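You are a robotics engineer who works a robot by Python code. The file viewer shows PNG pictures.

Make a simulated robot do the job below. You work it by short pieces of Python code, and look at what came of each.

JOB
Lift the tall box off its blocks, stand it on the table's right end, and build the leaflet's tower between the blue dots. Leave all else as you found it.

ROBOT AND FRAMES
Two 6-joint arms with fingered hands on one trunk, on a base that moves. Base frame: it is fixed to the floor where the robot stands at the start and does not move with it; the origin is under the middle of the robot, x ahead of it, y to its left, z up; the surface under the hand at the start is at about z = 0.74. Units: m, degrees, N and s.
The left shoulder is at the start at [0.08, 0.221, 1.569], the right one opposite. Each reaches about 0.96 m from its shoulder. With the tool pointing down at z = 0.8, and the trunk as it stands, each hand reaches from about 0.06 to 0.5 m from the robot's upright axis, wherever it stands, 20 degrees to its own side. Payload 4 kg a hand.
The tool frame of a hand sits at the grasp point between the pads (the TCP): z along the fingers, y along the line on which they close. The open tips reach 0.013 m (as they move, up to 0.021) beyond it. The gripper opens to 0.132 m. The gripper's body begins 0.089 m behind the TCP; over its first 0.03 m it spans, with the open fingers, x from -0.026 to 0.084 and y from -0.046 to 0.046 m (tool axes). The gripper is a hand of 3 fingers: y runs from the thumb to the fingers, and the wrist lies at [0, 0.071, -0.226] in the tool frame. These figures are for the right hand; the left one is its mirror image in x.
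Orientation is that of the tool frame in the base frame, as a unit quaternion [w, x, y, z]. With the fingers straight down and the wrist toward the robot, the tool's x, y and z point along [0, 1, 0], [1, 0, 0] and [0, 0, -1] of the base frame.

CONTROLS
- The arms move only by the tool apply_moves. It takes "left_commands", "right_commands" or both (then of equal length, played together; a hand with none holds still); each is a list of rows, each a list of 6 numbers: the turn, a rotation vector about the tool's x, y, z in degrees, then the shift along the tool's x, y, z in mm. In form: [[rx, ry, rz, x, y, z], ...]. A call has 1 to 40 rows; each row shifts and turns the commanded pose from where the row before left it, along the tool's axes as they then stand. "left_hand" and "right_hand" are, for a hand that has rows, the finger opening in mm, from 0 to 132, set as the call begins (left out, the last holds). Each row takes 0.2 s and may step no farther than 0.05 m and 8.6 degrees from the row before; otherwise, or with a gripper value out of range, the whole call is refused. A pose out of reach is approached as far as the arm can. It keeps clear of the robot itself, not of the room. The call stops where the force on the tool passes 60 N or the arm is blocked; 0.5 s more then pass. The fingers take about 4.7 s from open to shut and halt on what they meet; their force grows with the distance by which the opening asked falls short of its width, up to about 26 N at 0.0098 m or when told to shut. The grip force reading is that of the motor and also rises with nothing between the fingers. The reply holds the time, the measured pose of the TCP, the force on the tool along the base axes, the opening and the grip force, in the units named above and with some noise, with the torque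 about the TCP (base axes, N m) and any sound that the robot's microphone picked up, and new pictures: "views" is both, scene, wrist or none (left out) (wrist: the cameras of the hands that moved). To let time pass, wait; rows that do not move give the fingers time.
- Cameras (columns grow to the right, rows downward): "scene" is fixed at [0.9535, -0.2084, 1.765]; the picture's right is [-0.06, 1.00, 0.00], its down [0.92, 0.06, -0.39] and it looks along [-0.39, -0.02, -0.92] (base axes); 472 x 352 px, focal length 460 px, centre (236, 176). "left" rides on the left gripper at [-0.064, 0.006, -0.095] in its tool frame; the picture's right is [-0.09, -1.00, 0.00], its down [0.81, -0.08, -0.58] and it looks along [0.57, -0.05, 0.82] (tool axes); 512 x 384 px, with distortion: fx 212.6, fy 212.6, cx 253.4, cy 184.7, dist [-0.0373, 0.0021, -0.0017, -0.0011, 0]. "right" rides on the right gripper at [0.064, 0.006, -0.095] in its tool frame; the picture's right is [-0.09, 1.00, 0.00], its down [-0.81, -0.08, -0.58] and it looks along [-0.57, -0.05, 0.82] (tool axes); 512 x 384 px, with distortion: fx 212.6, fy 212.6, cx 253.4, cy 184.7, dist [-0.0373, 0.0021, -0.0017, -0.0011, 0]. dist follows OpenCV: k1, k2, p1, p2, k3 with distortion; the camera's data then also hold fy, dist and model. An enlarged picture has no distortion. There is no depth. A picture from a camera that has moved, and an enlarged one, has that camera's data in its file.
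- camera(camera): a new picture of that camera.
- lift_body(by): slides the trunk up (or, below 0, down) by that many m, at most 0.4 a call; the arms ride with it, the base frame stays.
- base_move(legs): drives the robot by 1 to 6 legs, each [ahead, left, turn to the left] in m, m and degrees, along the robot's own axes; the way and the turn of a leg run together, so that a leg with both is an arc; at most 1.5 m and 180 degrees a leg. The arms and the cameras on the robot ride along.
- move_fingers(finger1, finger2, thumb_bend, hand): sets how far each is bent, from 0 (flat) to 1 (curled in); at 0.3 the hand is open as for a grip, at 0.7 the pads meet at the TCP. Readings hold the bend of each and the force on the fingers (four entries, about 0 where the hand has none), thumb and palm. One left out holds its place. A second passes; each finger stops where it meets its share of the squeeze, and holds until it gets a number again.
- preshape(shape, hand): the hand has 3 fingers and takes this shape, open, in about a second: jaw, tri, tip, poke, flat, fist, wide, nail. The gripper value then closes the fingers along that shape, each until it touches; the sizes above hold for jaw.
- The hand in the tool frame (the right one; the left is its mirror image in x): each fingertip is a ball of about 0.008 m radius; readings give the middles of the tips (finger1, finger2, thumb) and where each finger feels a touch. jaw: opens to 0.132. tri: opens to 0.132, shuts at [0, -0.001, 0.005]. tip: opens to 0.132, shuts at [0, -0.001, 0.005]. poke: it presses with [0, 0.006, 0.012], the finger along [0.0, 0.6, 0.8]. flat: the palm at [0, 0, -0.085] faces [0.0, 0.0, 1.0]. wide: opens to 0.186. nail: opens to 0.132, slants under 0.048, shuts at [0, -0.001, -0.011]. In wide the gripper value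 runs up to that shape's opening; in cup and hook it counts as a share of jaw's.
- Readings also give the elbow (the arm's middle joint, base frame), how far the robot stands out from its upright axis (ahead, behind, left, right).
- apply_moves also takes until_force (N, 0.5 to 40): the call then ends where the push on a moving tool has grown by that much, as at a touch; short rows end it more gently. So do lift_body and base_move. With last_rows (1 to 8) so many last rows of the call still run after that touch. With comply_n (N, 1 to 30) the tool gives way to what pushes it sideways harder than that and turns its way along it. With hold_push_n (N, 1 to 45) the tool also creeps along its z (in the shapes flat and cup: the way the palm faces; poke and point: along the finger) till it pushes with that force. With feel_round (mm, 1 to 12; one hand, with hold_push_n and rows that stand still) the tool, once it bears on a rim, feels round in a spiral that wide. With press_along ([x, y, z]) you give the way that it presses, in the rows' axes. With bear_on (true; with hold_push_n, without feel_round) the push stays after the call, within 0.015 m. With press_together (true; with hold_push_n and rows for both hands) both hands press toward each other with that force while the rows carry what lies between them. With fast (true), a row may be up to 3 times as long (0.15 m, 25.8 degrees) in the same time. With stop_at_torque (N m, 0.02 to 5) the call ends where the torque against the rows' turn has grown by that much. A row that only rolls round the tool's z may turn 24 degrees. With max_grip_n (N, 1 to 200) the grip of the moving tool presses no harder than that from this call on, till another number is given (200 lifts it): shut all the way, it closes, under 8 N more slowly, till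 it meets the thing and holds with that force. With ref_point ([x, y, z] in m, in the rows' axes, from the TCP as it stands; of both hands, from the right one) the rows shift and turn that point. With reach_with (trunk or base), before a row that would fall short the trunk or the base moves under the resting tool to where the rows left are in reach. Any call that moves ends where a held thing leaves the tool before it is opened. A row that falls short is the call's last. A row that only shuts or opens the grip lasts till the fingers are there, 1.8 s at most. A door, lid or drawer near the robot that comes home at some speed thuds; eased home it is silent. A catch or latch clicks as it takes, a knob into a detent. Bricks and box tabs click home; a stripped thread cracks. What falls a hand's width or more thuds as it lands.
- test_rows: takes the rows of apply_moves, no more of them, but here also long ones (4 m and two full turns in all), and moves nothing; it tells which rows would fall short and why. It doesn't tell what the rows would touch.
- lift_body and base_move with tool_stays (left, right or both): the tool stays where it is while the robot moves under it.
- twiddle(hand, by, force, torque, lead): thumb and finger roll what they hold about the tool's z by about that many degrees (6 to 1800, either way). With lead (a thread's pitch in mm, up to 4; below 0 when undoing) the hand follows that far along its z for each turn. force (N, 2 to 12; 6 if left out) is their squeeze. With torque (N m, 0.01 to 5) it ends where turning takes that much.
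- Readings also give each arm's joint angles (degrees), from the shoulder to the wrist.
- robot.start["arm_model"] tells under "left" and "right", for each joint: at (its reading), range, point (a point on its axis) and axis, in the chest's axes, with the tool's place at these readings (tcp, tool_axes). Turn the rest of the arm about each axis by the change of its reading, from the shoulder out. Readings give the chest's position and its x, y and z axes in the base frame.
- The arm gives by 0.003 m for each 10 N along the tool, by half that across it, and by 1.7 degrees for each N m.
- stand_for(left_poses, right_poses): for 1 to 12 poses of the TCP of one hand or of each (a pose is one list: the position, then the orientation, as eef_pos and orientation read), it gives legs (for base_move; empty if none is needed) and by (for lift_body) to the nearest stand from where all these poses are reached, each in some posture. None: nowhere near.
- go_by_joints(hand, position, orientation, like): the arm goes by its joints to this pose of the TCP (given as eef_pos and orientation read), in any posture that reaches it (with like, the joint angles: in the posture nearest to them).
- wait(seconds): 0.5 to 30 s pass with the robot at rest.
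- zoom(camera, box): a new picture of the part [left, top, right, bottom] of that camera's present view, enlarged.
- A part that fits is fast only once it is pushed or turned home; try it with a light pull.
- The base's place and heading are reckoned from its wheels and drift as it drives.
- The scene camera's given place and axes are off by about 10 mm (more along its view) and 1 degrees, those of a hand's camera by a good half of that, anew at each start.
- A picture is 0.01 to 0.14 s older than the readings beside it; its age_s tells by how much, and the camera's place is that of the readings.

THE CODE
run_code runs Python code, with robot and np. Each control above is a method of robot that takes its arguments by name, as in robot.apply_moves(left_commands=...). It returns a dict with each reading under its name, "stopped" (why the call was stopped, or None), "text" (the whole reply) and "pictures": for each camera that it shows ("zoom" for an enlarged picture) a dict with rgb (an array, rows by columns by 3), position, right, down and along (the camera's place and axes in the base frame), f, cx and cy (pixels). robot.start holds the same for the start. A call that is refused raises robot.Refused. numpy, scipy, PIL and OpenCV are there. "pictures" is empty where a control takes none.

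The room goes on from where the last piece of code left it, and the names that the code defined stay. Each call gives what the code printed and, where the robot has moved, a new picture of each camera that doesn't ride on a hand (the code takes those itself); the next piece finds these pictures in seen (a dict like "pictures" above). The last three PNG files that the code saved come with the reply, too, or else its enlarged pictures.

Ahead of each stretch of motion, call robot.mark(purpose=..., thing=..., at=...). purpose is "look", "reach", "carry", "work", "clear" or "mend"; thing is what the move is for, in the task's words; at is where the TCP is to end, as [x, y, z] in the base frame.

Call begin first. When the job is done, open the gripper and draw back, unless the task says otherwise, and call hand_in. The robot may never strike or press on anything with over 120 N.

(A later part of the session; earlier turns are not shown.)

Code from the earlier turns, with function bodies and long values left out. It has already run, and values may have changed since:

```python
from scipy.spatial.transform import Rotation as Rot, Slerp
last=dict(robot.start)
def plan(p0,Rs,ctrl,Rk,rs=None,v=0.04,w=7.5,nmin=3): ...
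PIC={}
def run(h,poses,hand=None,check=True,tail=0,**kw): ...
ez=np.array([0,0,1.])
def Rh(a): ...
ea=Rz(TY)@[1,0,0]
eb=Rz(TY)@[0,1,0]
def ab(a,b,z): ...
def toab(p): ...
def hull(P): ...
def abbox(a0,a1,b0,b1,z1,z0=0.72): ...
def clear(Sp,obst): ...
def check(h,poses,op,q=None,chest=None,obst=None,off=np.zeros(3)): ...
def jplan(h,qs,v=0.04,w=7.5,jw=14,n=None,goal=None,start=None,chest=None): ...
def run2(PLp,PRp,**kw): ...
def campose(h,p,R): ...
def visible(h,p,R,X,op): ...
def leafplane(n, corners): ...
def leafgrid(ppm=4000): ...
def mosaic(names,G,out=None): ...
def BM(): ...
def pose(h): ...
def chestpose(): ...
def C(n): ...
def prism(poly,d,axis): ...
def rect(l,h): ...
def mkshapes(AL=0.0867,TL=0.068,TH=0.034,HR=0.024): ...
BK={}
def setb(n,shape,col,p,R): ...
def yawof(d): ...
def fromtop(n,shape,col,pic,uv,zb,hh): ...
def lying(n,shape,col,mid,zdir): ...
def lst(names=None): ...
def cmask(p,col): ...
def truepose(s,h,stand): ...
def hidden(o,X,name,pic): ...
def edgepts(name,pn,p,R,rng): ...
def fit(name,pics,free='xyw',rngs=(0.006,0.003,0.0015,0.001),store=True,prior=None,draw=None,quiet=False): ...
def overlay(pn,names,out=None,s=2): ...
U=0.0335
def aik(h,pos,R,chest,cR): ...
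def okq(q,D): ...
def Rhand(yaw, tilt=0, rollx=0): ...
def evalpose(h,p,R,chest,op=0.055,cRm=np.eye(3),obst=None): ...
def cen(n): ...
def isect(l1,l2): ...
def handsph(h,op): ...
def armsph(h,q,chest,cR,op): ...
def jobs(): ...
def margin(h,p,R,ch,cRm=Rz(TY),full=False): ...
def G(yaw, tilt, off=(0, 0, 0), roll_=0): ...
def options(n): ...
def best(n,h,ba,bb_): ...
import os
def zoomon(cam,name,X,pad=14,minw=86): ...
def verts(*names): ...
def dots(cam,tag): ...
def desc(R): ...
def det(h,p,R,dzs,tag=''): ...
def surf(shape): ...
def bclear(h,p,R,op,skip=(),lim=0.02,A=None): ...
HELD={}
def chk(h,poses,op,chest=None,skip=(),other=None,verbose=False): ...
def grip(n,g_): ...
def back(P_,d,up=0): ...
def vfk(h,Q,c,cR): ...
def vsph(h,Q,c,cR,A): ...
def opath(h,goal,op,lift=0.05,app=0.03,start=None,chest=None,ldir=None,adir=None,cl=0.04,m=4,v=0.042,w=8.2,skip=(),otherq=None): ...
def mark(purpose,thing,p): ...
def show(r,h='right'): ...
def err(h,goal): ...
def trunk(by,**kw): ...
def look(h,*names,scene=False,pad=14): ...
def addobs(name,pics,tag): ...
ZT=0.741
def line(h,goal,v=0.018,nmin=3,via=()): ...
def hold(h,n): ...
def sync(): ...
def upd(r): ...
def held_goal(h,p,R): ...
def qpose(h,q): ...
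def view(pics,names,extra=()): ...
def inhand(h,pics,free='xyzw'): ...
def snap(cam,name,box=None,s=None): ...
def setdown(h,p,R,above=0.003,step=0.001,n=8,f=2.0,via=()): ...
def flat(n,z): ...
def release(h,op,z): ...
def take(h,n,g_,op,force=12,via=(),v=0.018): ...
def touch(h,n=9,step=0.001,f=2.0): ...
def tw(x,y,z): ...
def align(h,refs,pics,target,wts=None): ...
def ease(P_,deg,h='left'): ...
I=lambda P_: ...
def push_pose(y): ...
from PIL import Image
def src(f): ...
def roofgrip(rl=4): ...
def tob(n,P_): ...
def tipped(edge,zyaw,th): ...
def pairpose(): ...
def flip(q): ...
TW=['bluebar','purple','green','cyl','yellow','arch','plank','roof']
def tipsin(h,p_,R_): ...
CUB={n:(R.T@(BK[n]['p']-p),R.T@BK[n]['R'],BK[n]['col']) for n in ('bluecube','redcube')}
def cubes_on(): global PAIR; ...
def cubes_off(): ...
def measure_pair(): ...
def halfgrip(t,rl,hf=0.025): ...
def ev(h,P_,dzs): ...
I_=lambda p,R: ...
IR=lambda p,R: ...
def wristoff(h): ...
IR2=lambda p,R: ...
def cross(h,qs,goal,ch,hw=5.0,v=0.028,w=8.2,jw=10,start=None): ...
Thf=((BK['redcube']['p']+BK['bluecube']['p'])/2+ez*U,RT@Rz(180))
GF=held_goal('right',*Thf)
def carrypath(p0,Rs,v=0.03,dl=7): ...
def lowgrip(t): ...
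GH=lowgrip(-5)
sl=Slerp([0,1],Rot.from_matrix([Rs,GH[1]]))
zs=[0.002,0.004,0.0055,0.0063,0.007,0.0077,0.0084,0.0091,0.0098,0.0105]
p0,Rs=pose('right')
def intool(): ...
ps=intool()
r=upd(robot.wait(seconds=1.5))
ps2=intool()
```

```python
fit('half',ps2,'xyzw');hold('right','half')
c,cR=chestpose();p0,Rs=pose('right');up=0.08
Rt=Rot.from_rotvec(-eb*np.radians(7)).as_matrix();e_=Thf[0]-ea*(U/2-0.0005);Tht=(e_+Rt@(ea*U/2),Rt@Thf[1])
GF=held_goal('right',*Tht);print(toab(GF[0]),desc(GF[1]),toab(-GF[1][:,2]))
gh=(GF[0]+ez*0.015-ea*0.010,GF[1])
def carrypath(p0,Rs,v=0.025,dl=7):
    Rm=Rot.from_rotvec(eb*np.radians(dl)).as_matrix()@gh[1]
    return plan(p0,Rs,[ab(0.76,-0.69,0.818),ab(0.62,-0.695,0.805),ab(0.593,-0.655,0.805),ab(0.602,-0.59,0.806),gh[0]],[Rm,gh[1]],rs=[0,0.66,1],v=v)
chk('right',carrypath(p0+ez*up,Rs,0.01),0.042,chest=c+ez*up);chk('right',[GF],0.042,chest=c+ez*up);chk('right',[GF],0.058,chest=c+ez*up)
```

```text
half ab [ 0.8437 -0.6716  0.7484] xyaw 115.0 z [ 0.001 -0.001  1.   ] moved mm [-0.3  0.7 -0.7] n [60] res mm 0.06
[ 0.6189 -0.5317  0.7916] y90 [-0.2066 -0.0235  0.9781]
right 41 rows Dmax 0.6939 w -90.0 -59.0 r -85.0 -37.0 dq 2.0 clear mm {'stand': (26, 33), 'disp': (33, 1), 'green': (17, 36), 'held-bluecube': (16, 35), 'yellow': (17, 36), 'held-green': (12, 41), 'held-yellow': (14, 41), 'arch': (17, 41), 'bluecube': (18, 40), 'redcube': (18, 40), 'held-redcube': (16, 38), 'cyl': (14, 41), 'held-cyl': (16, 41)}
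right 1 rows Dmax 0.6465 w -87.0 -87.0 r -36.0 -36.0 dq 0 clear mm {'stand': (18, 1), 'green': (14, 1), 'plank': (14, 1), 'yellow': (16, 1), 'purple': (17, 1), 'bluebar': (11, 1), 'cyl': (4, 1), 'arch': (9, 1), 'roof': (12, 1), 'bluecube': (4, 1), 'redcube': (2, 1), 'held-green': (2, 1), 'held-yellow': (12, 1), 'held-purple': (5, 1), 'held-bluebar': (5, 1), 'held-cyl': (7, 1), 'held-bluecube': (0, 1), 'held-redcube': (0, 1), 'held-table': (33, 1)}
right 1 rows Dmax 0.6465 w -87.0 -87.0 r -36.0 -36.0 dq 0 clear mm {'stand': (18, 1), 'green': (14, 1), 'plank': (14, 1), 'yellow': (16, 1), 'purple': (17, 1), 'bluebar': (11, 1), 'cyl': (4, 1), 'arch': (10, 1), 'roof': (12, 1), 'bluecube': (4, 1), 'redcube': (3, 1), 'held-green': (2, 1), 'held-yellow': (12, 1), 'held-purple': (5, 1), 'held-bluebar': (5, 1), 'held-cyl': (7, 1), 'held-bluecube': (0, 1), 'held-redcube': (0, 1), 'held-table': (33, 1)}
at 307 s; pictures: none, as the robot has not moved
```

```python
r=trunk(up);sync()
assert last['right_opening']>0.037
PR=carrypath(*pose('right'));run('right',PR);err('right',gh);sync()
ps=look('right','half','redcube','bluecube','green','cyl',scene=True);sync()
def meas_half(ps):
    ph_,Rh_=fit('half',ps[:1],'xyzw',store=False,rngs=(0.003,0.0015,0.001))
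    cs=[fit(n,ps[:1],'xyzw',store=False,rngs=(0.004,0.002,0.001))[0] for n in CUB]
    cs2=[fit(n,ps[:1],'xyw',store=False,rngs=(0.004,0.002,0.001))[0] for n in CUB]
    for cc in (cs,cs2):print('to go',(toab(np.mean(cc,0)+ez*U+Tht[0]-Thf[0]-BK['half']['p'])*1000).round(1))
    view(ps,['half','redcube','bluecube','green'])
meas_half(ps)
```

```text
left t 308.5 stop None ab [ 0.9054 -0.1554  1.1049] F [-0.3, -0.2, 0.2] op 0.0809 ff [0.1, 0.0, 0.0, 0.1, 0.0, 0.1] q [4.0, 30.0, 0.0, 80.0, -35.0, -106.0, -73.0] chest z 1.5628 {}
right t 308.5 stop None ab [ 0.8425 -0.6714  0.8428] F [0.0, 0.0, -0.3] op 0.0395 ff [2.9, 2.2, 0.1, 0.0, 5.0, 0.0] q [-8.0, 24.0, 0.0, 44.0, -42.0, -59.0, -85.0] chest z 1.5628 {}
18 rows
right t 312.6 stop None ab [ 0.6066 -0.5322  0.8069] F [-0.4, 0.0, -0.5] op 0.0395 ff [2.9, 2.0, 0.1, 0.1, 5.0, 0.0] q [-42.0, -2.0, 0.0, 71.0, -35.0, -91.0, -37.0] chest z 1.5614 {}
  err mm [-2.3 -0.4  0.3] deg [-0.3  0.  -0.1]
half ab [ 0.6111 -0.5324  0.7924] xyaw 89.9 z [-0.121  0.006  0.993] moved mm [-0.3  0.1  0.2] n [47] res mm 0.05
bluecube ab [ 0.6196 -0.5465  0.7439] xyaw 180.3 z [0. 0. 1.] moved mm [-3.1  2.1  2.9] n [35] res mm 0.02
redcube ab [ 0.6204 -0.5137  0.7407] xyaw 180.5 z [0. 0. 1.] moved mm [-1.1  1.2 -0.3] n [44] res mm 0.02
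bluecube ab [ 0.6213 -0.5473  0.741 ] xyaw 180.2 z [0. 0. 1.] moved mm [-1.3  1.3  0. ] n [35] res mm 0.04
redcube ab [ 0.6202 -0.5137  0.741 ] xyaw 180.4 z [0. 0. 1.] moved mm [-1.3  1.2  0. ] n [44] res mm 0.03
to go [  8.9   2.4 -14.3]
to go [  9.7   2.  -15.6]
at 313 s; pictures: scene, t.png
```

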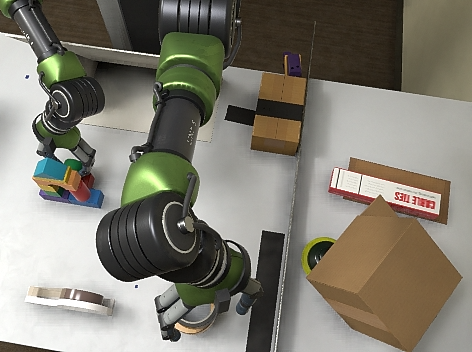

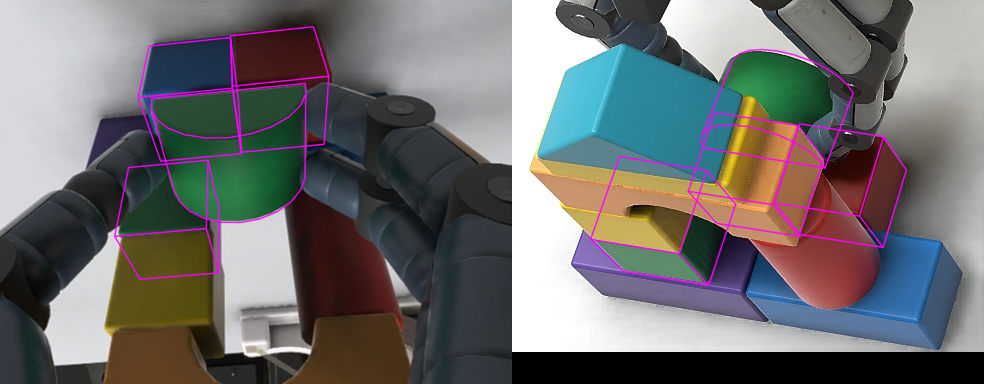

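```python
p0,Rs=pose('right');gl=(p0+ea*0.009+eb*0.0017-ez*0.012,Rs)
run('right',line('right',gl,v=0.006));err('right',gl);sync()
ps=look('right','half','redcube','bluecube','green','cyl',scene=True);sync();meas_half(ps)
```

```text
5 rows
right t 314.0 stop None ab [ 0.617  -0.5314  0.7952] F [-1.0, 0.5, -0.5] op 0.0395 ff [2.9, 2.1, 0.1, 0.0, 5.0, 0.0] q [-41.0, 1.0, 0.0, 66.0, -35.0, -88.0, -36.0] chest z 1.5614 {}
  err mm [ 0.  -0.7 -0. ] deg [ 0.1 -0.  -0.1]
half ab [ 0.6204 -0.5317  0.7813] xyaw 90.0 z [-0.121  0.005  0.993] moved mm [-0.6  0.3  0.5] n [49] res mm 0.07
bluecube ab [ 0.621  -0.5475  0.7431] xyaw 180.3 z [0. 0. 1.] moved mm [-1.7  1.1  2.1] n [34] res mm 0.02
redcube ab [ 0.6212 -0.5146  0.7409] xyaw 180.6 z [0. 0. 1.] moved mm [-0.3  0.3 -0.1] n [45] res mm 0.03
bluecube ab [ 0.6222 -0.5482  0.741 ] xyaw 180.2 z [0. 0. 1.] moved mm [-0.4  0.4  0. ] n [34] res mm 0.03
redcube ab [ 0.6211 -0.5146  0.741 ] xyaw 180.6 z [0. 0. 1.] moved mm [-0.4  0.3  0. ] n [45] res mm 0.03
to go [ 0.4  0.9 -3.2]
to go [ 1.   0.6 -4.2]
at 314 s; pictures: scene, t.png
```

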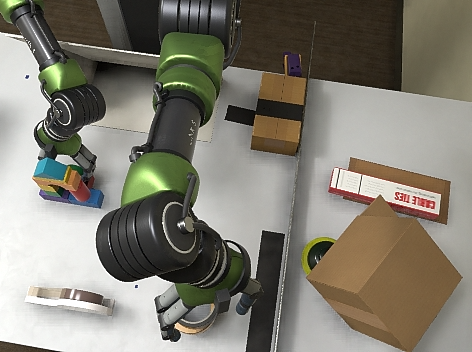

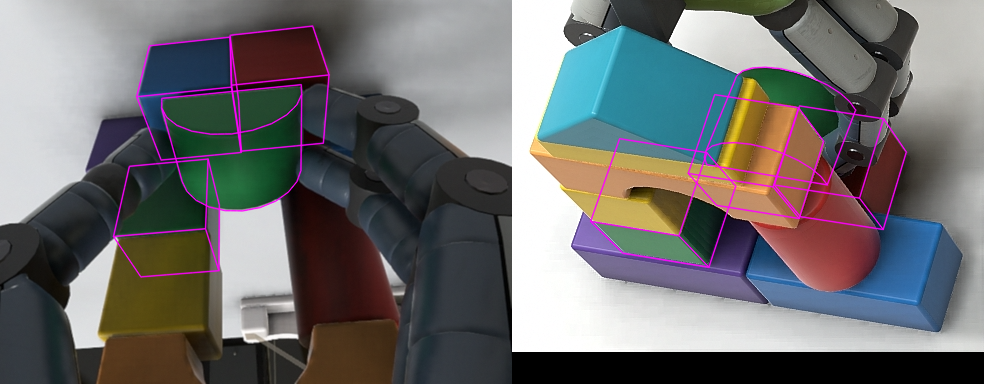

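```python
p0,Rs=pose('right')
r=run('right',[(p0+(ea*0.0005+eb*0.0003)*min(i,2)-ez*0.0006*i,Rs) for i in range(1,11)],until_force=1.9);sync();print(r.get('right_touch'))
ps=look('right','half','redcube','bluecube','green','cyl',scene=True);sync();meas_half(ps)
```

```text
10 rows
right t 316.7 stop stopped in row 10 (right hand): the force on the tool changed by as mu ab [ 0.6193 -0.5305  0.7916] F [0.2, 0.2, 1.0] op 0.0395 ff [3.1, 2.1, 0.0, 0.1, 4.8, 0.0] q [-41.0, 1.0, 0.0, 65.0, -35.0, -88.0, -36.0] chest z 1.5614 {}
[[0.0121, 0.0211, 0.0074], [-0.0105, 0.0211, 0.0067], [0.0003, -0.0228, 0.0066]]
half ab [ 0.6221 -0.53    0.7775] xyaw 89.8 z [-0.121  0.006  0.993] moved mm [-0.4  0.1  0.3] n [49] res mm 0.08
bluecube ab [ 0.6211 -0.5473  0.7438] xyaw 180.4 z [0. 0. 1.] moved mm [-1.6  1.3  2.8] n [33] res mm 0.01
redcube ab [ 0.6207 -0.5143  0.7425] xyaw 180.6 z [0. 0. 1.] moved mm [-0.8  0.6  1.5] n [42] res mm 0.03
bluecube ab [ 0.6227 -0.5482  0.741 ] xyaw 180.6 z [0. 0. 1.] moved mm [0.1 0.4 0. ] n [34] res mm 0.03
redcube ab [ 0.6215 -0.5141  0.741 ] xyaw 181.1 z [0. 0. 1.] moved mm [0.  0.8 0. ] n [42] res mm 0.14
to go [-1.3 -0.7  1.6]
to go [-0.1 -1.  -0.6]
at 317 s; pictures: scene, t.png
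```

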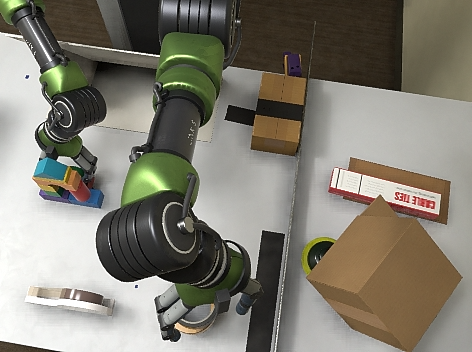

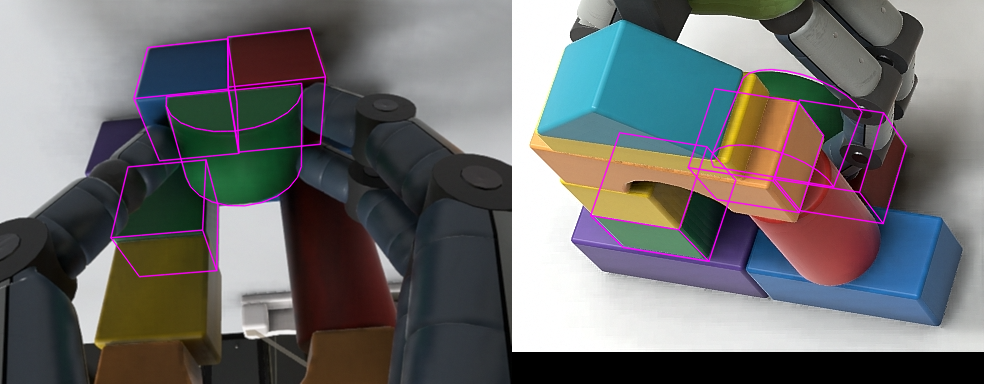

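```python
p0,Rs=pose('right');mark('clear','green half-round',p0+ez*0.05)
r=run('right',[(p0+ez*z,Rs) for z in (0.0003,0.0008,0.0014,0.002)],hand=60);del HELD['right'];flat('half',ZT+U)
ps=look('right','half','redcube','bluecube','green','cyl',scene=True)
fit('half',ps[:1],rngs=(0.004,0.002,0.001));fit('half',ps[:1],'xyzuvw',store=False,rngs=(0.003,0.002,0.001))
for n in CUB:fit(n,ps[:1],store=False,rngs=(0.003,0.002,0.001))
view(ps,['half','redcube','bluecube'])
c,cR=chestpose();p0,Rs=pose('right');IR=lambda p,R:aik('right',p,R,c,cR)[0]
e2=(p0-ea*0.012+ez*0.030,Rs)
head=[(p0-ea*0.004+ez*0.004,Rs),(p0-ea*0.009+ez*0.012,Rs),(p0-ea*0.011+ez*0.022,Rs),e2]
for a,b,z,y in [(0.66,-0.72,0.98,70),(0.62,-0.72,1.0,45),(0.68,-0.72,1.0,90)]:
    PK=(ab(a,b,z),Rhand(y,-8));Rm=Rot.from_rotvec(eb*np.radians(9)).as_matrix()@Rs
    PR=head+plan(*e2,[e2[0]-eb*0.06-ea*0.005+ez*0.006,ab(0.60,-0.66,0.83),ab(0.66,-0.71,0.87),PK[0]],[Rm,PK[1]],rs=[0,0.4,1],v=0.012)
    chk('right',PR,0.06)
```

```text
4 rows
right t 318.4 stop None ab [ 0.6195 -0.5306  0.792 ] F [0.0, 0.7, 0.2] op 0.0596 ff [0.0, 0.1, 0.1, 0.1, 0.0, 0.0] q [-41.0, 1.0, 0.0, 65.0, -35.0, -88.0, -36.0] chest z 1.5614 {}
half ab [ 0.6222 -0.5284  0.7745] xyaw 91.2 z [0. 0. 1.] moved mm [-0.8  2.3  0. ] n [76] res mm 0.12
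half ab [ 0.6218 -0.5283  0.7751] xyaw 91.4 z [-0.009 -0.004  1.   ] moved mm [-0.5  0.1  0.6] n [76] res mm 0.09
bluecube ab [ 0.6224 -0.5479  0.741 ] xyaw 180.5 z [0. 0. 1.] moved mm [-0.2  0.7  0. ] n [40] res mm 0.03
redcube ab [ 0.6213 -0.512   0.741 ] xyaw 181.3 z [0. 0. 1.] moved mm [-0.2  2.9  0. ] n [50] res mm 0.12
right 32 rows Dmax 0.6428 w -109.0 -88.0 r -70.0 -37.0 dq 3.0 clear mm {'stand': (21, 1), 'green': (18, 1), 'plank': (15, 13), 'yellow': (16, 14), 'bluebar': (17, 1), 'cyl': (8, 1), 'arch': (13, 14), 'roof': (17, 1), 'half': (8, 1), 'bluecube': (9, 1), 'redcube': (9, 1)}
right 33 rows Dmax 0.6428 w -127.0 -88.0 r -64.0 -37.0 dq 3.0 clear mm {'stand': (21, 1), 'green': (18, 1), 'plank': (15, 13), 'yellow': (16, 13), 'bluebar': (17, 1), 'cyl': (8, 1), 'arch': (13, 14), 'roof': (17, 1), 'half': (8, 1), 'bluecube': (9, 1), 'redcube': (9, 1)}
right 33 rows Dmax 0.6428 w -98.0 -87.0 r -88.0 -37.0 dq 3.0 clear mm {'stand': (21, 1), 'green': (18, 1), 'plank': (15, 13), 'yellow': (16, 13), 'bluebar': (17, 1), 'cyl': (8, 1), 'arch': (13, 14), 'roof': (17, 1), 'half': (8, 1), 'bluecube': (9, 1), 'redcube': (9, 1)}
at 318 s; pictures: scene, t.png
```

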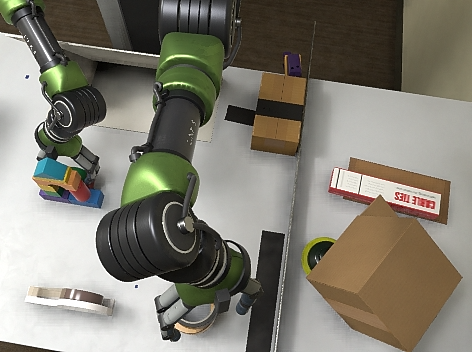

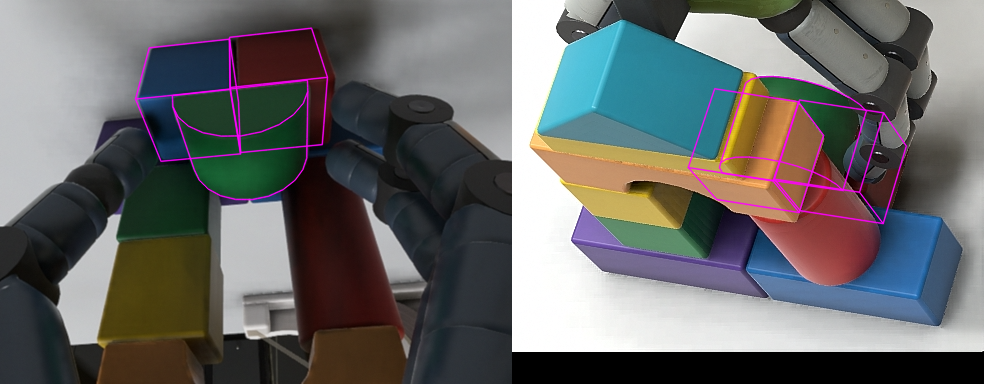

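```python
BK['redcube']['p']=BK['redcube']['p']+eb*0.0022
PK=(ab(0.68,-0.72,0.99),Rhand(90,-8));Rm=Rot.from_rotvec(eb*np.radians(8)).as_matrix()@Rs
e2=(p0-ea*0.013+ez*0.034,Rs);head=[(p0-ea*0.003+ez*0.004,Rs),(p0-ea*0.008+ez*0.013,Rs),(p0-ea*0.011+ez*0.024,Rs),e2]
mk=lambda v:head+plan(*e2,[e2[0]-eb*0.06-ea*0.008+ez*0.006,ab(0.60,-0.66,0.83),ab(0.66,-0.71,0.87),PK[0]],[Rm,PK[1]],rs=[0,0.4,1],v=v)
for op in (0.06,0.09):
    chk('right',mk(0.01),op);assert min(min(list(bclear('right',p,R,op).values())+[99]) for p,R in mk(0.01))>=5
mark('clear','green half-round',PK[0])
run('right',mk(0.035),hand=90)
ALL=TW+['redcube','bluecube','half']
ps=look('right',*ALL,scene=True,pad=20)
for n in TW+['redcube','half']: fit(n,ps[1:],'xy' if n=='cyl' else 'xyw',store=False,rngs=(0.003,0.0015,0.001))
for n in ('purple','bluecube','half','green'): fit(n,ps[:1],store=False,rngs=(0.003,0.0015,0.001))
view(ps,[])
r=robot.camera(camera='right');Image.fromarray(r['pictures']['right']['rgb']).resize((1024,768)).save('r.png')
print([f for f in os.listdir('.') if f.endswith('.png')][:80],os.getcwd())
```

```text
right 38 rows Dmax 0.6432 w -97.0 -86.0 r -87.0 -37.0 dq 3.0 clear mm {'stand': (21, 1), 'green': (17, 1), 'plank': (17, 15), 'yellow': (18, 15), 'bluebar': (16, 1), 'cyl': (8, 1), 'arch': (14, 1), 'roof': (16, 1), 'half': (8, 1), 'bluecube': (9, 1), 'redcube': (8, 1)}
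right 38 rows Dmax 0.6432 w -97.0 -86.0 r -87.0 -37.0 dq 3.0 clear mm {'stand': (21, 1), 'green': (17, 1), 'plank': (17, 15), 'bluebar': (17, 1), 'cyl': (14, 1), 'arch': (13, 16), 'roof': (16, 1), 'bluecube': (16, 1), 'redcube': (17, 1), 'yellow': (15, 16)}
15 rows
right t 322.0 stop None ab [ 0.6778 -0.7213  0.9899] F [-0.5, 0.1, -0.4] op 0.0901 ff [0.1, 0.1, 0.0, 0.0, 0.0, 0.1] q [-7.0, -7.0, 0.0, 108.0, -41.0, -97.0, -87.0] chest z 1.5629 {}
bluebar ab [ 0.6593 -0.4981  0.741 ] xyaw 90.0 z [0. 0. 1.] moved mm [ 0.  -0.1  0. ] n [32] res mm 0.06
purple ab [ 0.6588 -0.5666  0.741 ] xyaw 91.1 z [0. 0. 1.] moved mm [-0.6 -0.3  0. ] n [13] res mm 0.06
green ab [ 0.6579 -0.5627  0.7745] xyaw 89.5 z [0. 0. 1.] moved mm [-0.4 -0.3  0. ] n [22] res mm 0.1
cyl ab [ 0.6604 -0.5005  0.7745] xyaw -37.8 z [0. 0. 1.] moved mm [0.4 0.1 0. ] n [68] res mm 0.13
yellow ab [ 0.6584 -0.5616  0.808 ] xyaw 90.1 z [0. 0. 1.] moved mm [-0.3 -0.   0. ] n [32] res mm 0.06
arch ab [ 0.6589 -0.5329  0.8415] xyaw -90.4 z [0. 0. 1.] moved mm [ 0.2 -0.   0. ] n [89] res mm 0.13
plank ab [ 0.6584 -0.5338  0.875 ] xyaw 90.6 z [0. 0. 1.] moved mm [ 0.5 -0.6  0. ] n [54] res mm 0.14
roof ab [ 0.6584 -0.535   0.8918] xyaw -88.7 z [0. 0. 1.] moved mm [ 0.1 -0.2  0. ] n [77] res mm 0.08
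redcube ab [ 0.6215 -0.5131  0.741 ] xyaw 180.9 z [0. 0. 1.] moved mm [ 0.  -0.4  0. ] n [30] res mm 0.05
half ab [ 0.6218 -0.5294  0.7745] xyaw 91.1 z [0. 0. 1.] moved mm [-0.4 -1.1  0. ] n [35] res mm 0.05
purple ab [ 0.6581 -0.5655  0.741 ] xyaw 90.1 z [0. 0. 1.] moved mm [-1.3  0.8  0. ] n [40] res mm 0.07
bluecube ab [ 0.621  -0.5481  0.741 ] xyaw 180.6 z [0. 0. 1.] moved mm [-1.6  0.5  0. ] n [34] res mm 0.05
half ab [ 0.6207 -0.528   0.7745] xyaw 91.0 z [0. 0. 1.] moved mm [-1.5  0.4  0. ] n [55] res mm 0.17
green ab [ 0.6566 -0.5614  0.7745] xyaw 90.6 z [0. 0. 1.] moved mm [-1.7  1.1  0. ] n [47] res mm 0.05
['za.png', 'leaf2.png', 'leaf_a.png', 'z6.png', 'R11_dotC.png', 'S9_in.png', 'R2_green.png', 'r.png', 'S6_in.png', 'S8_in.png', 'R8.png', 'R2.png', 't.png', 'z9.png', 'S11_box.png', 'leaf.png', 'R0_dotA.png', 'R14_22.png', 'R14_01.png', 'S12.png', 'R14_under.png', 'R7.png', 'R9.png', 'L12_dotA.png', 'S4_in.png', 'R11_arch.png', 'S2_arch.png', 'R0_dotB.png', 'R2_dotA.png', 'L11_ties.png', 'R16_arch.png', 'R12_dotC.png', 'S11_ties.png', 'R14_12.png', 's.png', 'scene.png', 'S2_dotA.png', 'S10_in.png', 'R2_dotC.png', 'L11.png', 'S5_in.png', 'L11_blk.png', 'R3.png', 'R6.png', 'R14_11.png', 'S7_in.png', 'z8.png', 'S3_in.png', 'leaf_b.png', 'z3.png', 'z1.png', 'armchk.png', 'z.png', 'L12.png', 'R0_arch.png', 'R14_dotA.png', 'R14_21.png', 'R14_13.png', 'R2_far.png', 'R4_arch.png', 'S2_dotB.png', 'R5.png', 'R14_02.png', 'R14_20.png', 'R4_in.png', 'R14.png', 'z4.png', 'R4.png', 'R2_in.png', 'R12.png', 'z5.png', 'S4_z.png', 'R14_23.png', 'R14_10.png', 'left.png', 'S14_left.png', 'R14_green.png', 'R14_dotB.png', 'z7.png', 'R10.png'] /workdir/runs/start0
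at 322 s; pictures: scene, t.png, r.png
```

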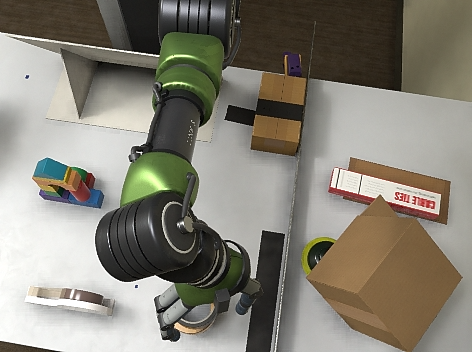

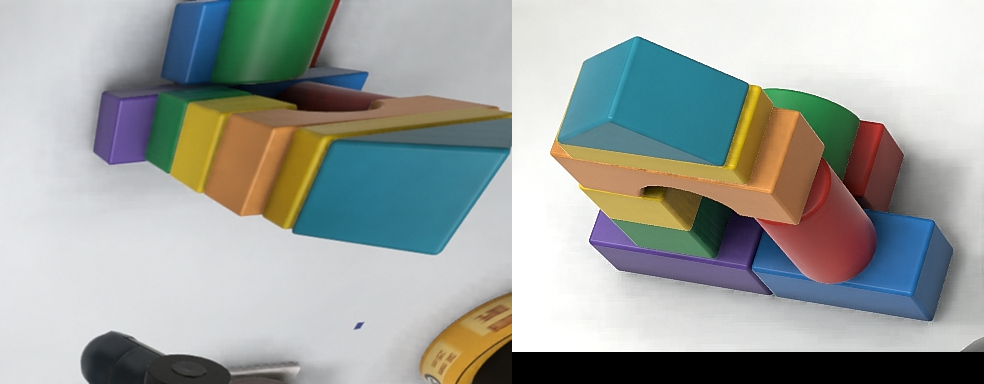

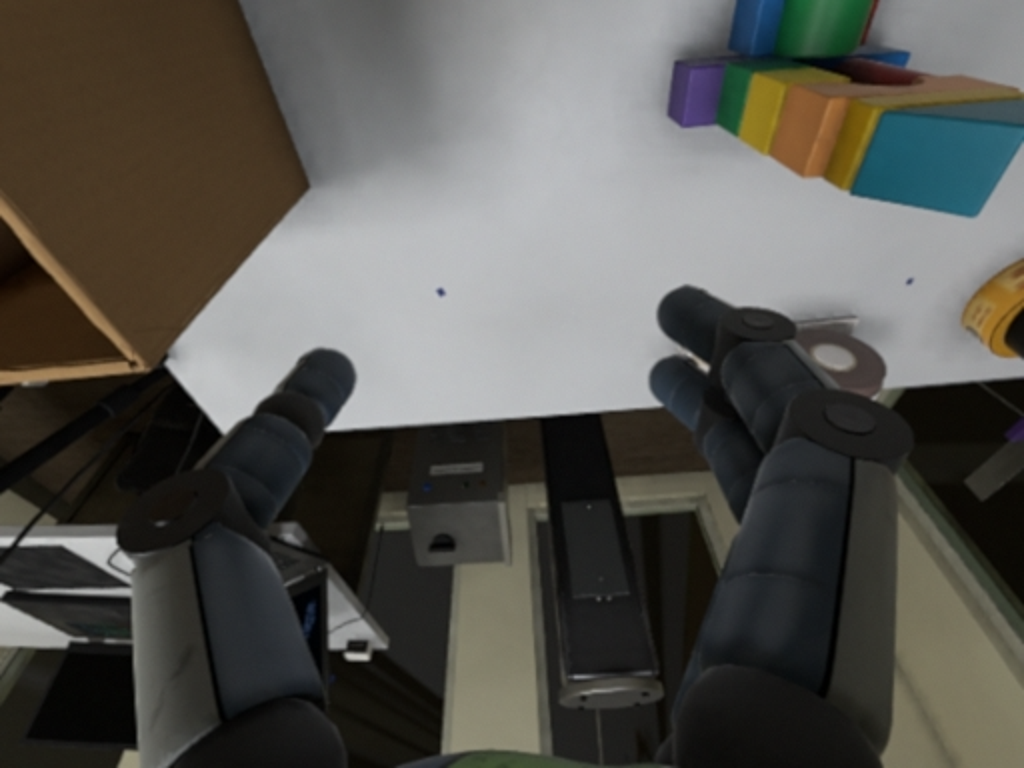

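```python
r=robot.camera(camera='scene')
Image.fromarray(np.hstack([robot.start['pictures']['scene']['rgb'],r['pictures']['scene']['rgb']])).resize((1888,704)).save('cmp.png')
print([(f,Image.open(f).size,os.path.getmtime(f)) for f in ('leaf.png','leaf2.png','leaf_a.png','leaf_b.png')])
Image.open('leaf2.png').save('lf.png')
```

```text
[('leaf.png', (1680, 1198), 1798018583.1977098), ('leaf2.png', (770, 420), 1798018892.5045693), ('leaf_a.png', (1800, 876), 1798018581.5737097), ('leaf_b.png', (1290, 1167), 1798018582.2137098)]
at 322 s; pictures: cmp.png, lf.png
```

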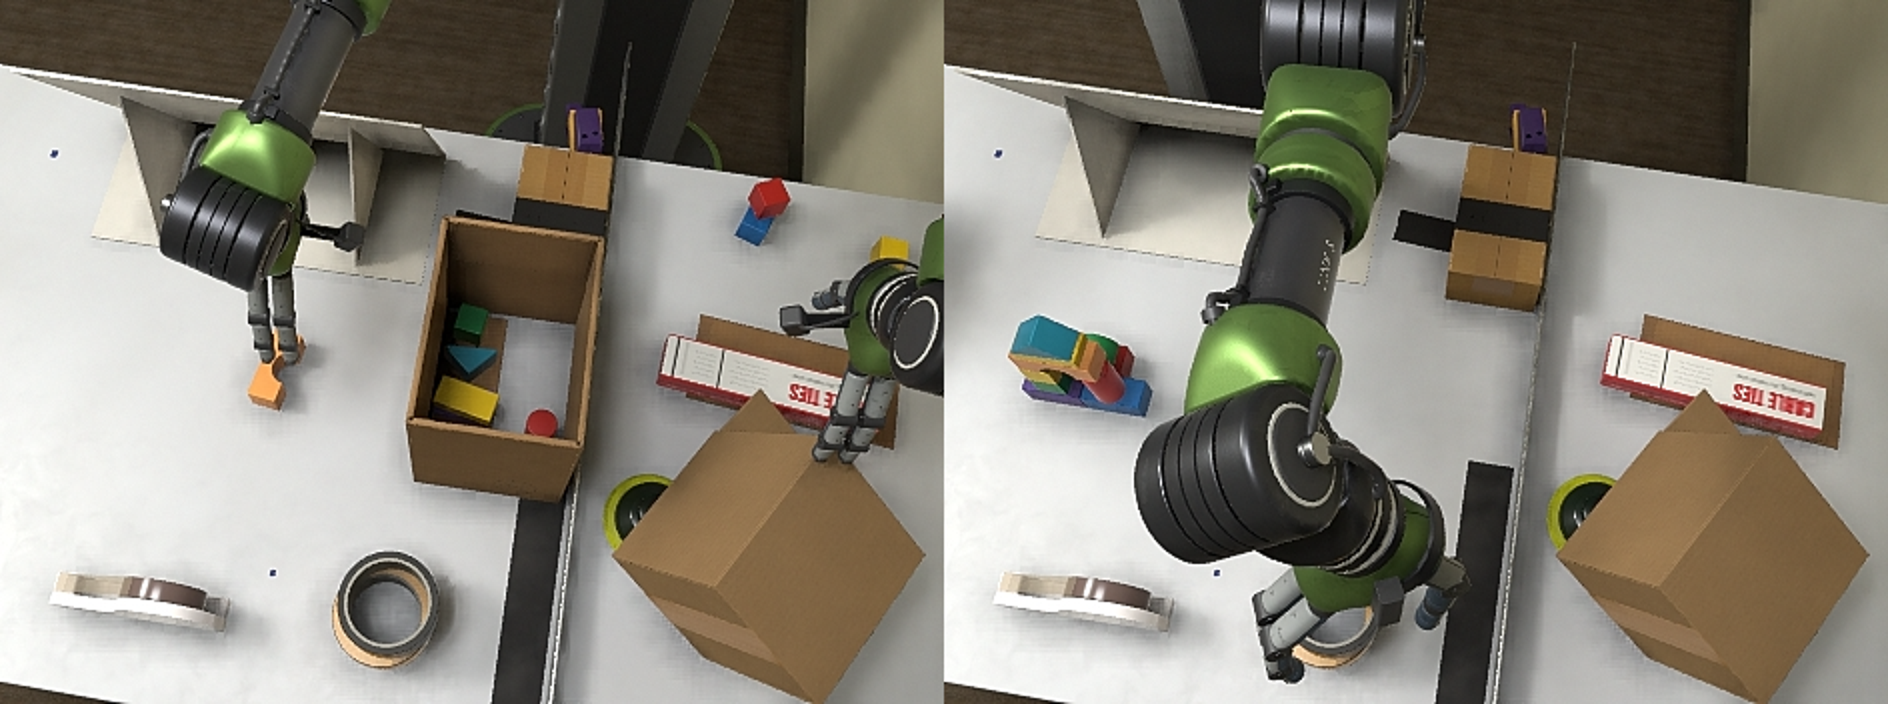

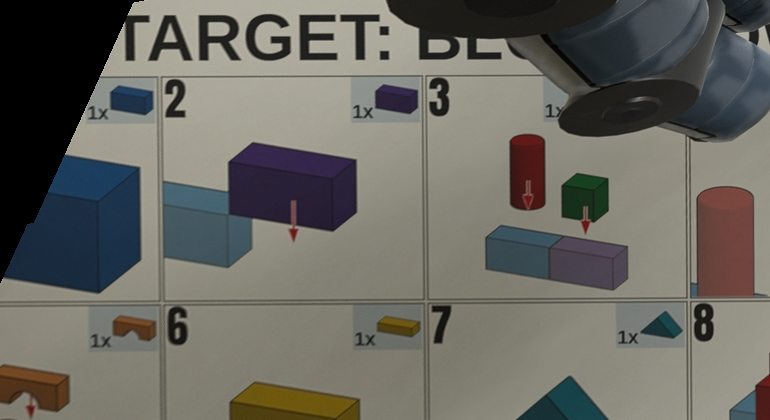

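View /workdir/runs/start0/leaf.png

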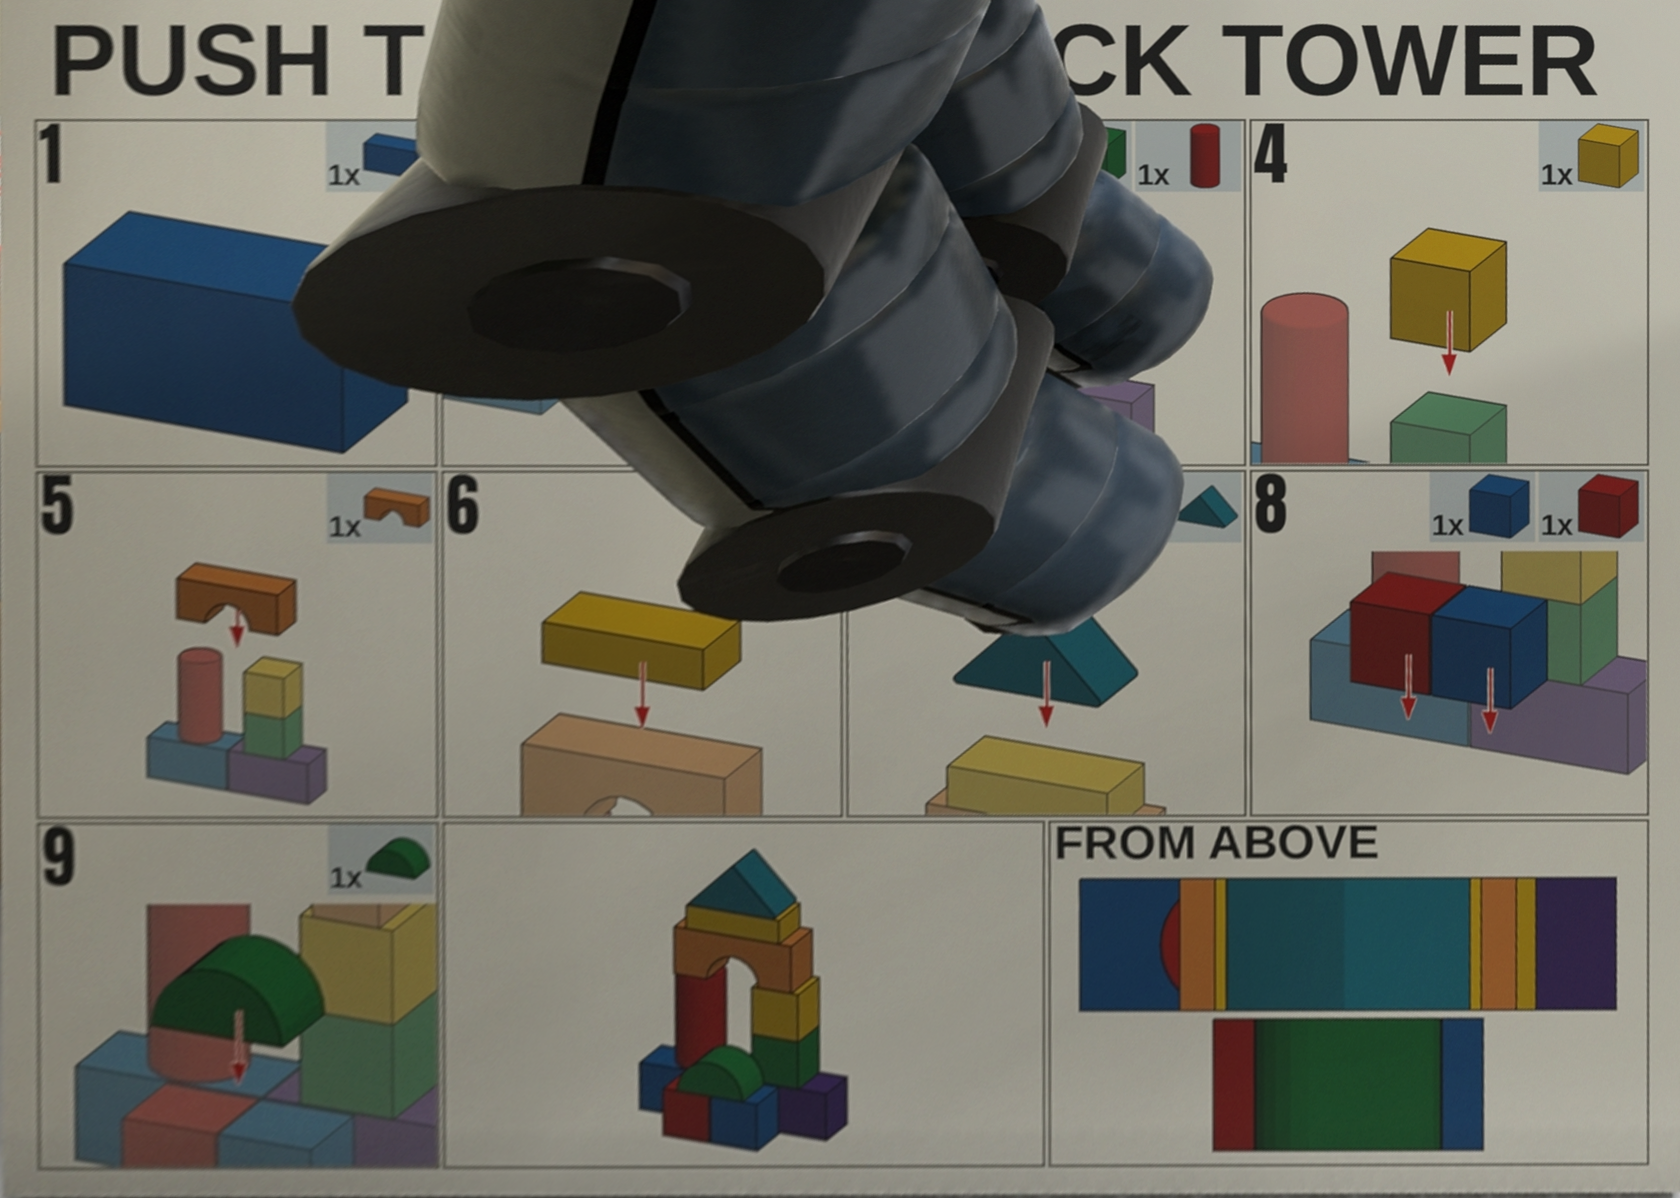

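```python
fs=sorted([f for f in os.listdir('.') if f.endswith('.png')],key=os.path.getmtime)
print([(f,Image.open(f).size) for f in fs])
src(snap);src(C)
print([d for d in os.listdir('.') if not d.endswith('.png')])
```

```text
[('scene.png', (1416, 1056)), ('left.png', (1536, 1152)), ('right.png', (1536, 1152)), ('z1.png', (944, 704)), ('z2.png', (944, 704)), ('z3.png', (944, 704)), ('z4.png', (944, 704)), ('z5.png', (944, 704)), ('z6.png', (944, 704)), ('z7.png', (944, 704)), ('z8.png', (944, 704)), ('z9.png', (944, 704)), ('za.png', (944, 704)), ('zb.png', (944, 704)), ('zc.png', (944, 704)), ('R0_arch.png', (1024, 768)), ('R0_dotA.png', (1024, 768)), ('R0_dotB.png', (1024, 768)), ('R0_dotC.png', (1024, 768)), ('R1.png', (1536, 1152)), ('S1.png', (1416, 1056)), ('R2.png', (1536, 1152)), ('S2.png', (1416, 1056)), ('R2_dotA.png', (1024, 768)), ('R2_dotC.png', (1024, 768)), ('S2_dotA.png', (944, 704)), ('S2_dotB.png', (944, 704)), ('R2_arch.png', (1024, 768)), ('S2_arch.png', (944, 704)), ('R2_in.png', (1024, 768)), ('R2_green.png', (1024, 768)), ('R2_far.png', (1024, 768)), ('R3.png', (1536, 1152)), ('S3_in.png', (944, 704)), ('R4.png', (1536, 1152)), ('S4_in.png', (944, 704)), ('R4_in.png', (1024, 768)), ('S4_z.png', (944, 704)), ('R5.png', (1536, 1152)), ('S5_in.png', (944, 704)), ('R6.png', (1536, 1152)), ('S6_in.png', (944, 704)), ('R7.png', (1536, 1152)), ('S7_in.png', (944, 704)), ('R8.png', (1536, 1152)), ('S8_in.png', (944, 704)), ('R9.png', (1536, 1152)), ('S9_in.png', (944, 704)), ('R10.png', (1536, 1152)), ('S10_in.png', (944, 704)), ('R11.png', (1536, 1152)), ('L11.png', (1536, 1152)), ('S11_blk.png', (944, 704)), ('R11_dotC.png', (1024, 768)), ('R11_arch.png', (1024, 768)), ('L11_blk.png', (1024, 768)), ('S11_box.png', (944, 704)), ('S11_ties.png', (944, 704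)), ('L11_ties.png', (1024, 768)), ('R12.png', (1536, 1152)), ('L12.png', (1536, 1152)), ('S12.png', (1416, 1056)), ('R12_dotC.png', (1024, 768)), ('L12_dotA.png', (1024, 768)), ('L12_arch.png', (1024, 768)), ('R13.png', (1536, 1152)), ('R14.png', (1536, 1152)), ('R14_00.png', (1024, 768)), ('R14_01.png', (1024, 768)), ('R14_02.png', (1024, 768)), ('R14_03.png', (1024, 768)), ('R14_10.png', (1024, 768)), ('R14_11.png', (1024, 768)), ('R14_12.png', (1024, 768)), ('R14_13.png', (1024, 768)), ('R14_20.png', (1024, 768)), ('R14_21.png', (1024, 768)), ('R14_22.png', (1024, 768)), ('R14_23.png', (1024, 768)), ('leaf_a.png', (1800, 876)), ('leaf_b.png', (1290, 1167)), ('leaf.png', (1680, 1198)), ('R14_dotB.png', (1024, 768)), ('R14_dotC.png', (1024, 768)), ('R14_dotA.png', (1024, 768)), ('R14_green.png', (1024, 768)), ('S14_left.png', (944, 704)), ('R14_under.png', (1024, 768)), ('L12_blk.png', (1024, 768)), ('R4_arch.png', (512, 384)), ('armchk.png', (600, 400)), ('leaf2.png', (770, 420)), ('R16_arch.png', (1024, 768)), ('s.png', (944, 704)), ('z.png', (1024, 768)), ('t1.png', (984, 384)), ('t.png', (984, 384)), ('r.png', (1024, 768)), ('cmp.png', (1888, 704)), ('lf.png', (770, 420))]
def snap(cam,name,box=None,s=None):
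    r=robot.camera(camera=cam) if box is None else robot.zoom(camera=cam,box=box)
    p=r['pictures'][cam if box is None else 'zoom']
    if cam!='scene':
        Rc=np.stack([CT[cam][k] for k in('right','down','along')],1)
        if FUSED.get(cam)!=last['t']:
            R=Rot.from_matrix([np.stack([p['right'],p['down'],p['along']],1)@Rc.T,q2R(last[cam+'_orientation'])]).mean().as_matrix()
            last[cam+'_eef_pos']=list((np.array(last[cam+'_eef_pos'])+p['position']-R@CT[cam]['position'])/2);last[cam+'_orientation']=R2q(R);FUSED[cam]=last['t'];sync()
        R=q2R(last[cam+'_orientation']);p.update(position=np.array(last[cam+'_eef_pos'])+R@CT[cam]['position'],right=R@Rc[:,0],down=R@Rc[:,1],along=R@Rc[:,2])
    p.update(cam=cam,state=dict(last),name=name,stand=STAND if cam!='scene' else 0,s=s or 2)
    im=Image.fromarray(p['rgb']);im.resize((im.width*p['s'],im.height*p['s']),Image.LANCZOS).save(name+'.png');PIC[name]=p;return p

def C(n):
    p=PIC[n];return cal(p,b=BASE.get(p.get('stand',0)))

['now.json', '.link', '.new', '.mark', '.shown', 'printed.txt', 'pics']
at 322 s; pictures: none, as the robot has not moved
```

```python
import cv2
print([(n,p['state'].get('t')) for n,p in PIC.items() if 'state' in p and n in ('S0','S1','S2','S12','S11_ties','L11','L11_ties','S14_left','S11_box')])
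ims=[]
for f in ('scene.png','left.png','S1.png','S2.png','S11_ties.png','L11.png','S12.png','S14_left.png','s.png'):
    a=np.array(Image.open(f).convert('RGB').resize((620,465)));cv2.putText(a,f,(8,24),0,0.8,(255,0,255),2);ims.append(a)
Image.fromarray(np.vstack([np.hstack(ims[i:i+3]) for i in (0,3,6)])).save('hist.png')
```

```text
[('S0', 0.0), ('S1', 1.1), ('S2', 5.5), ('L11', 27.8), ('S11_box', 27.8), ('S11_ties', 27.8), ('L11_ties', 27.8), ('S12', 31.5), ('S14_left', 41.7)]
at 322 s; pictures: hist.png
```

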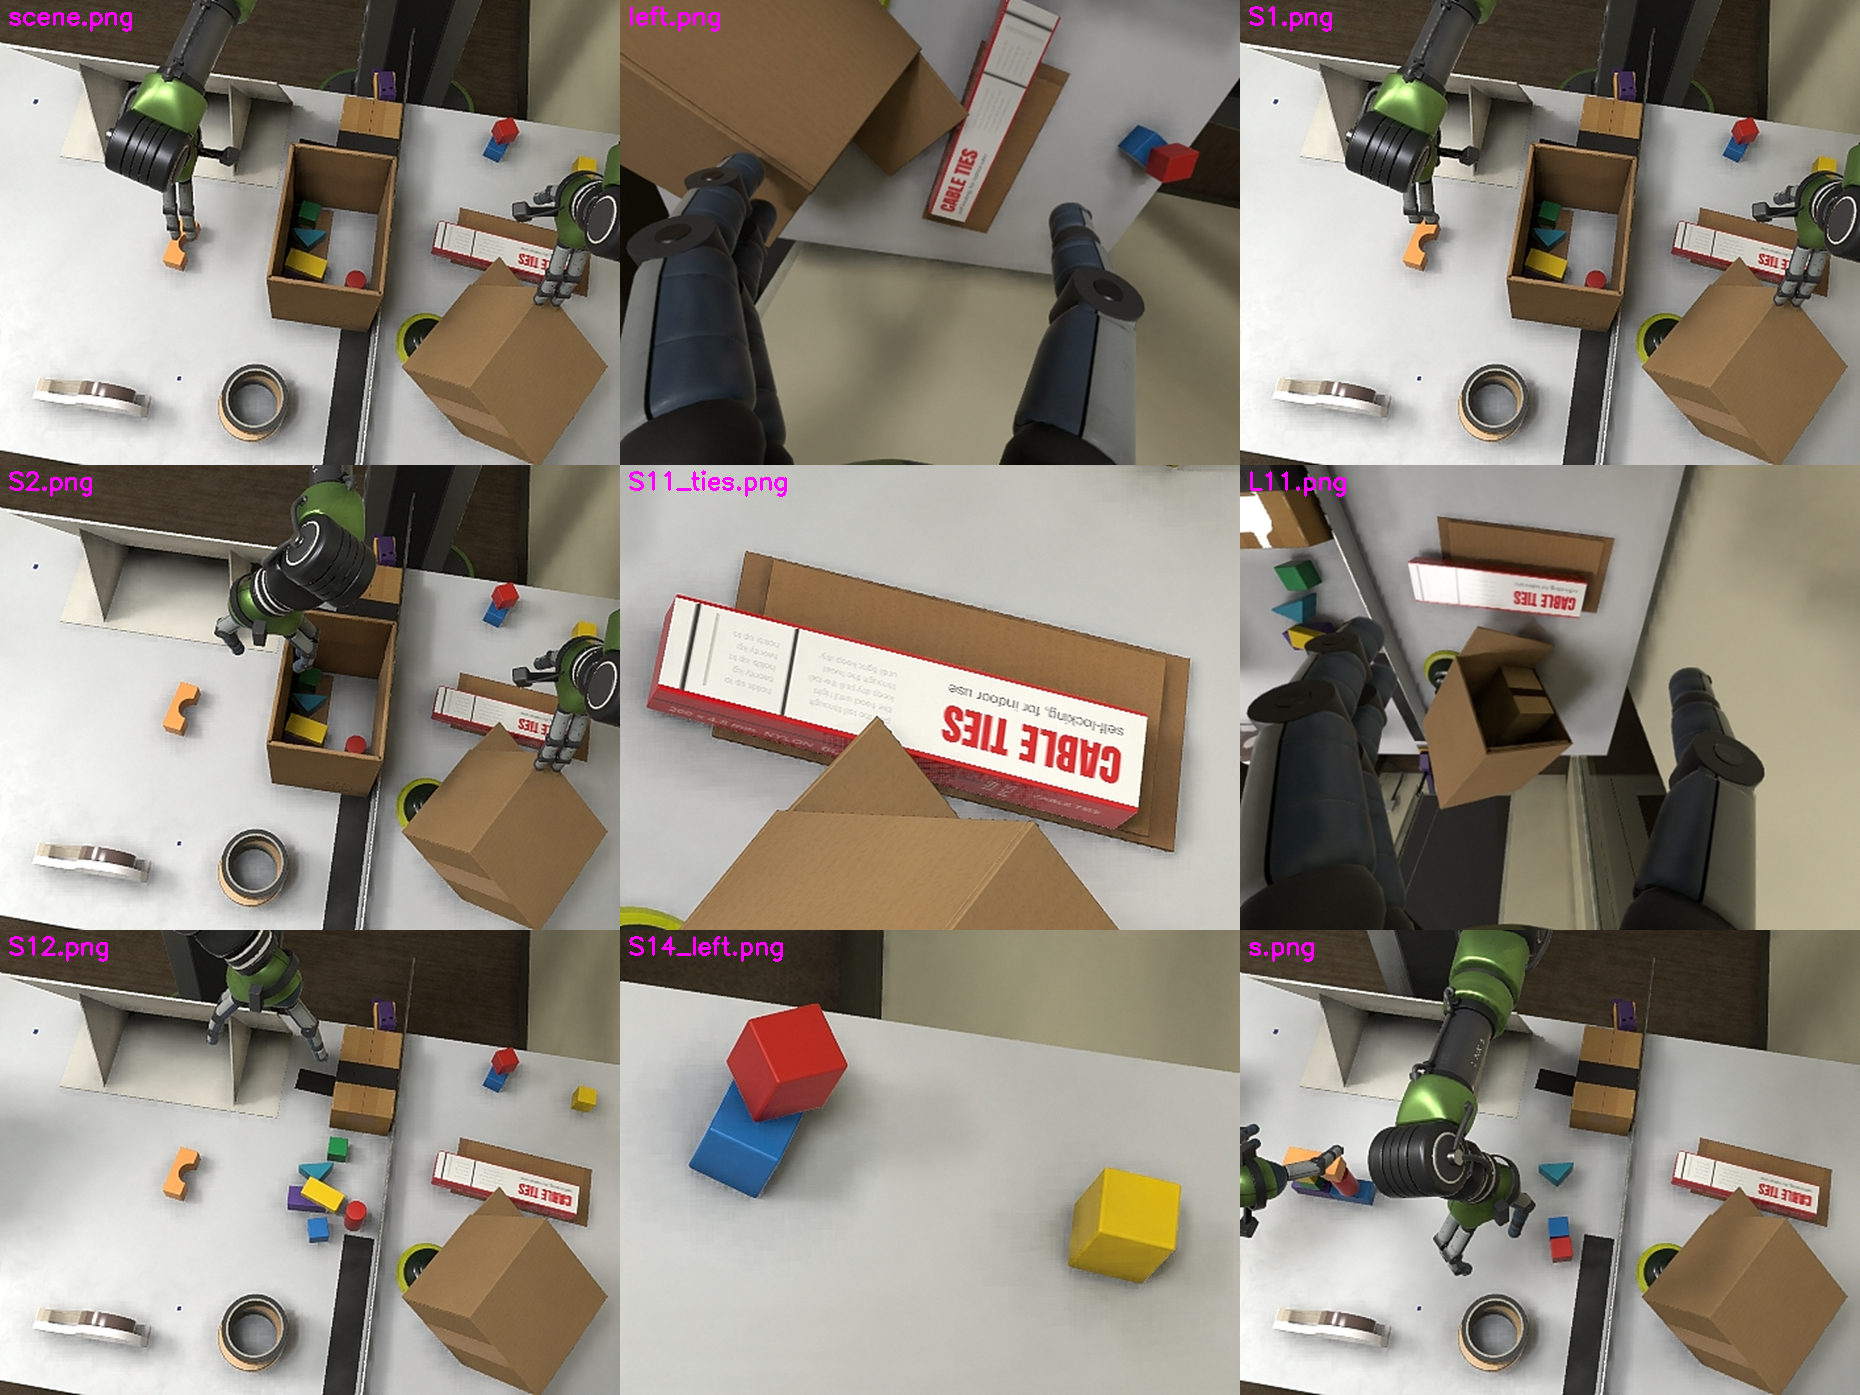

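Request:
hand_in()

```text
Handed in.
```

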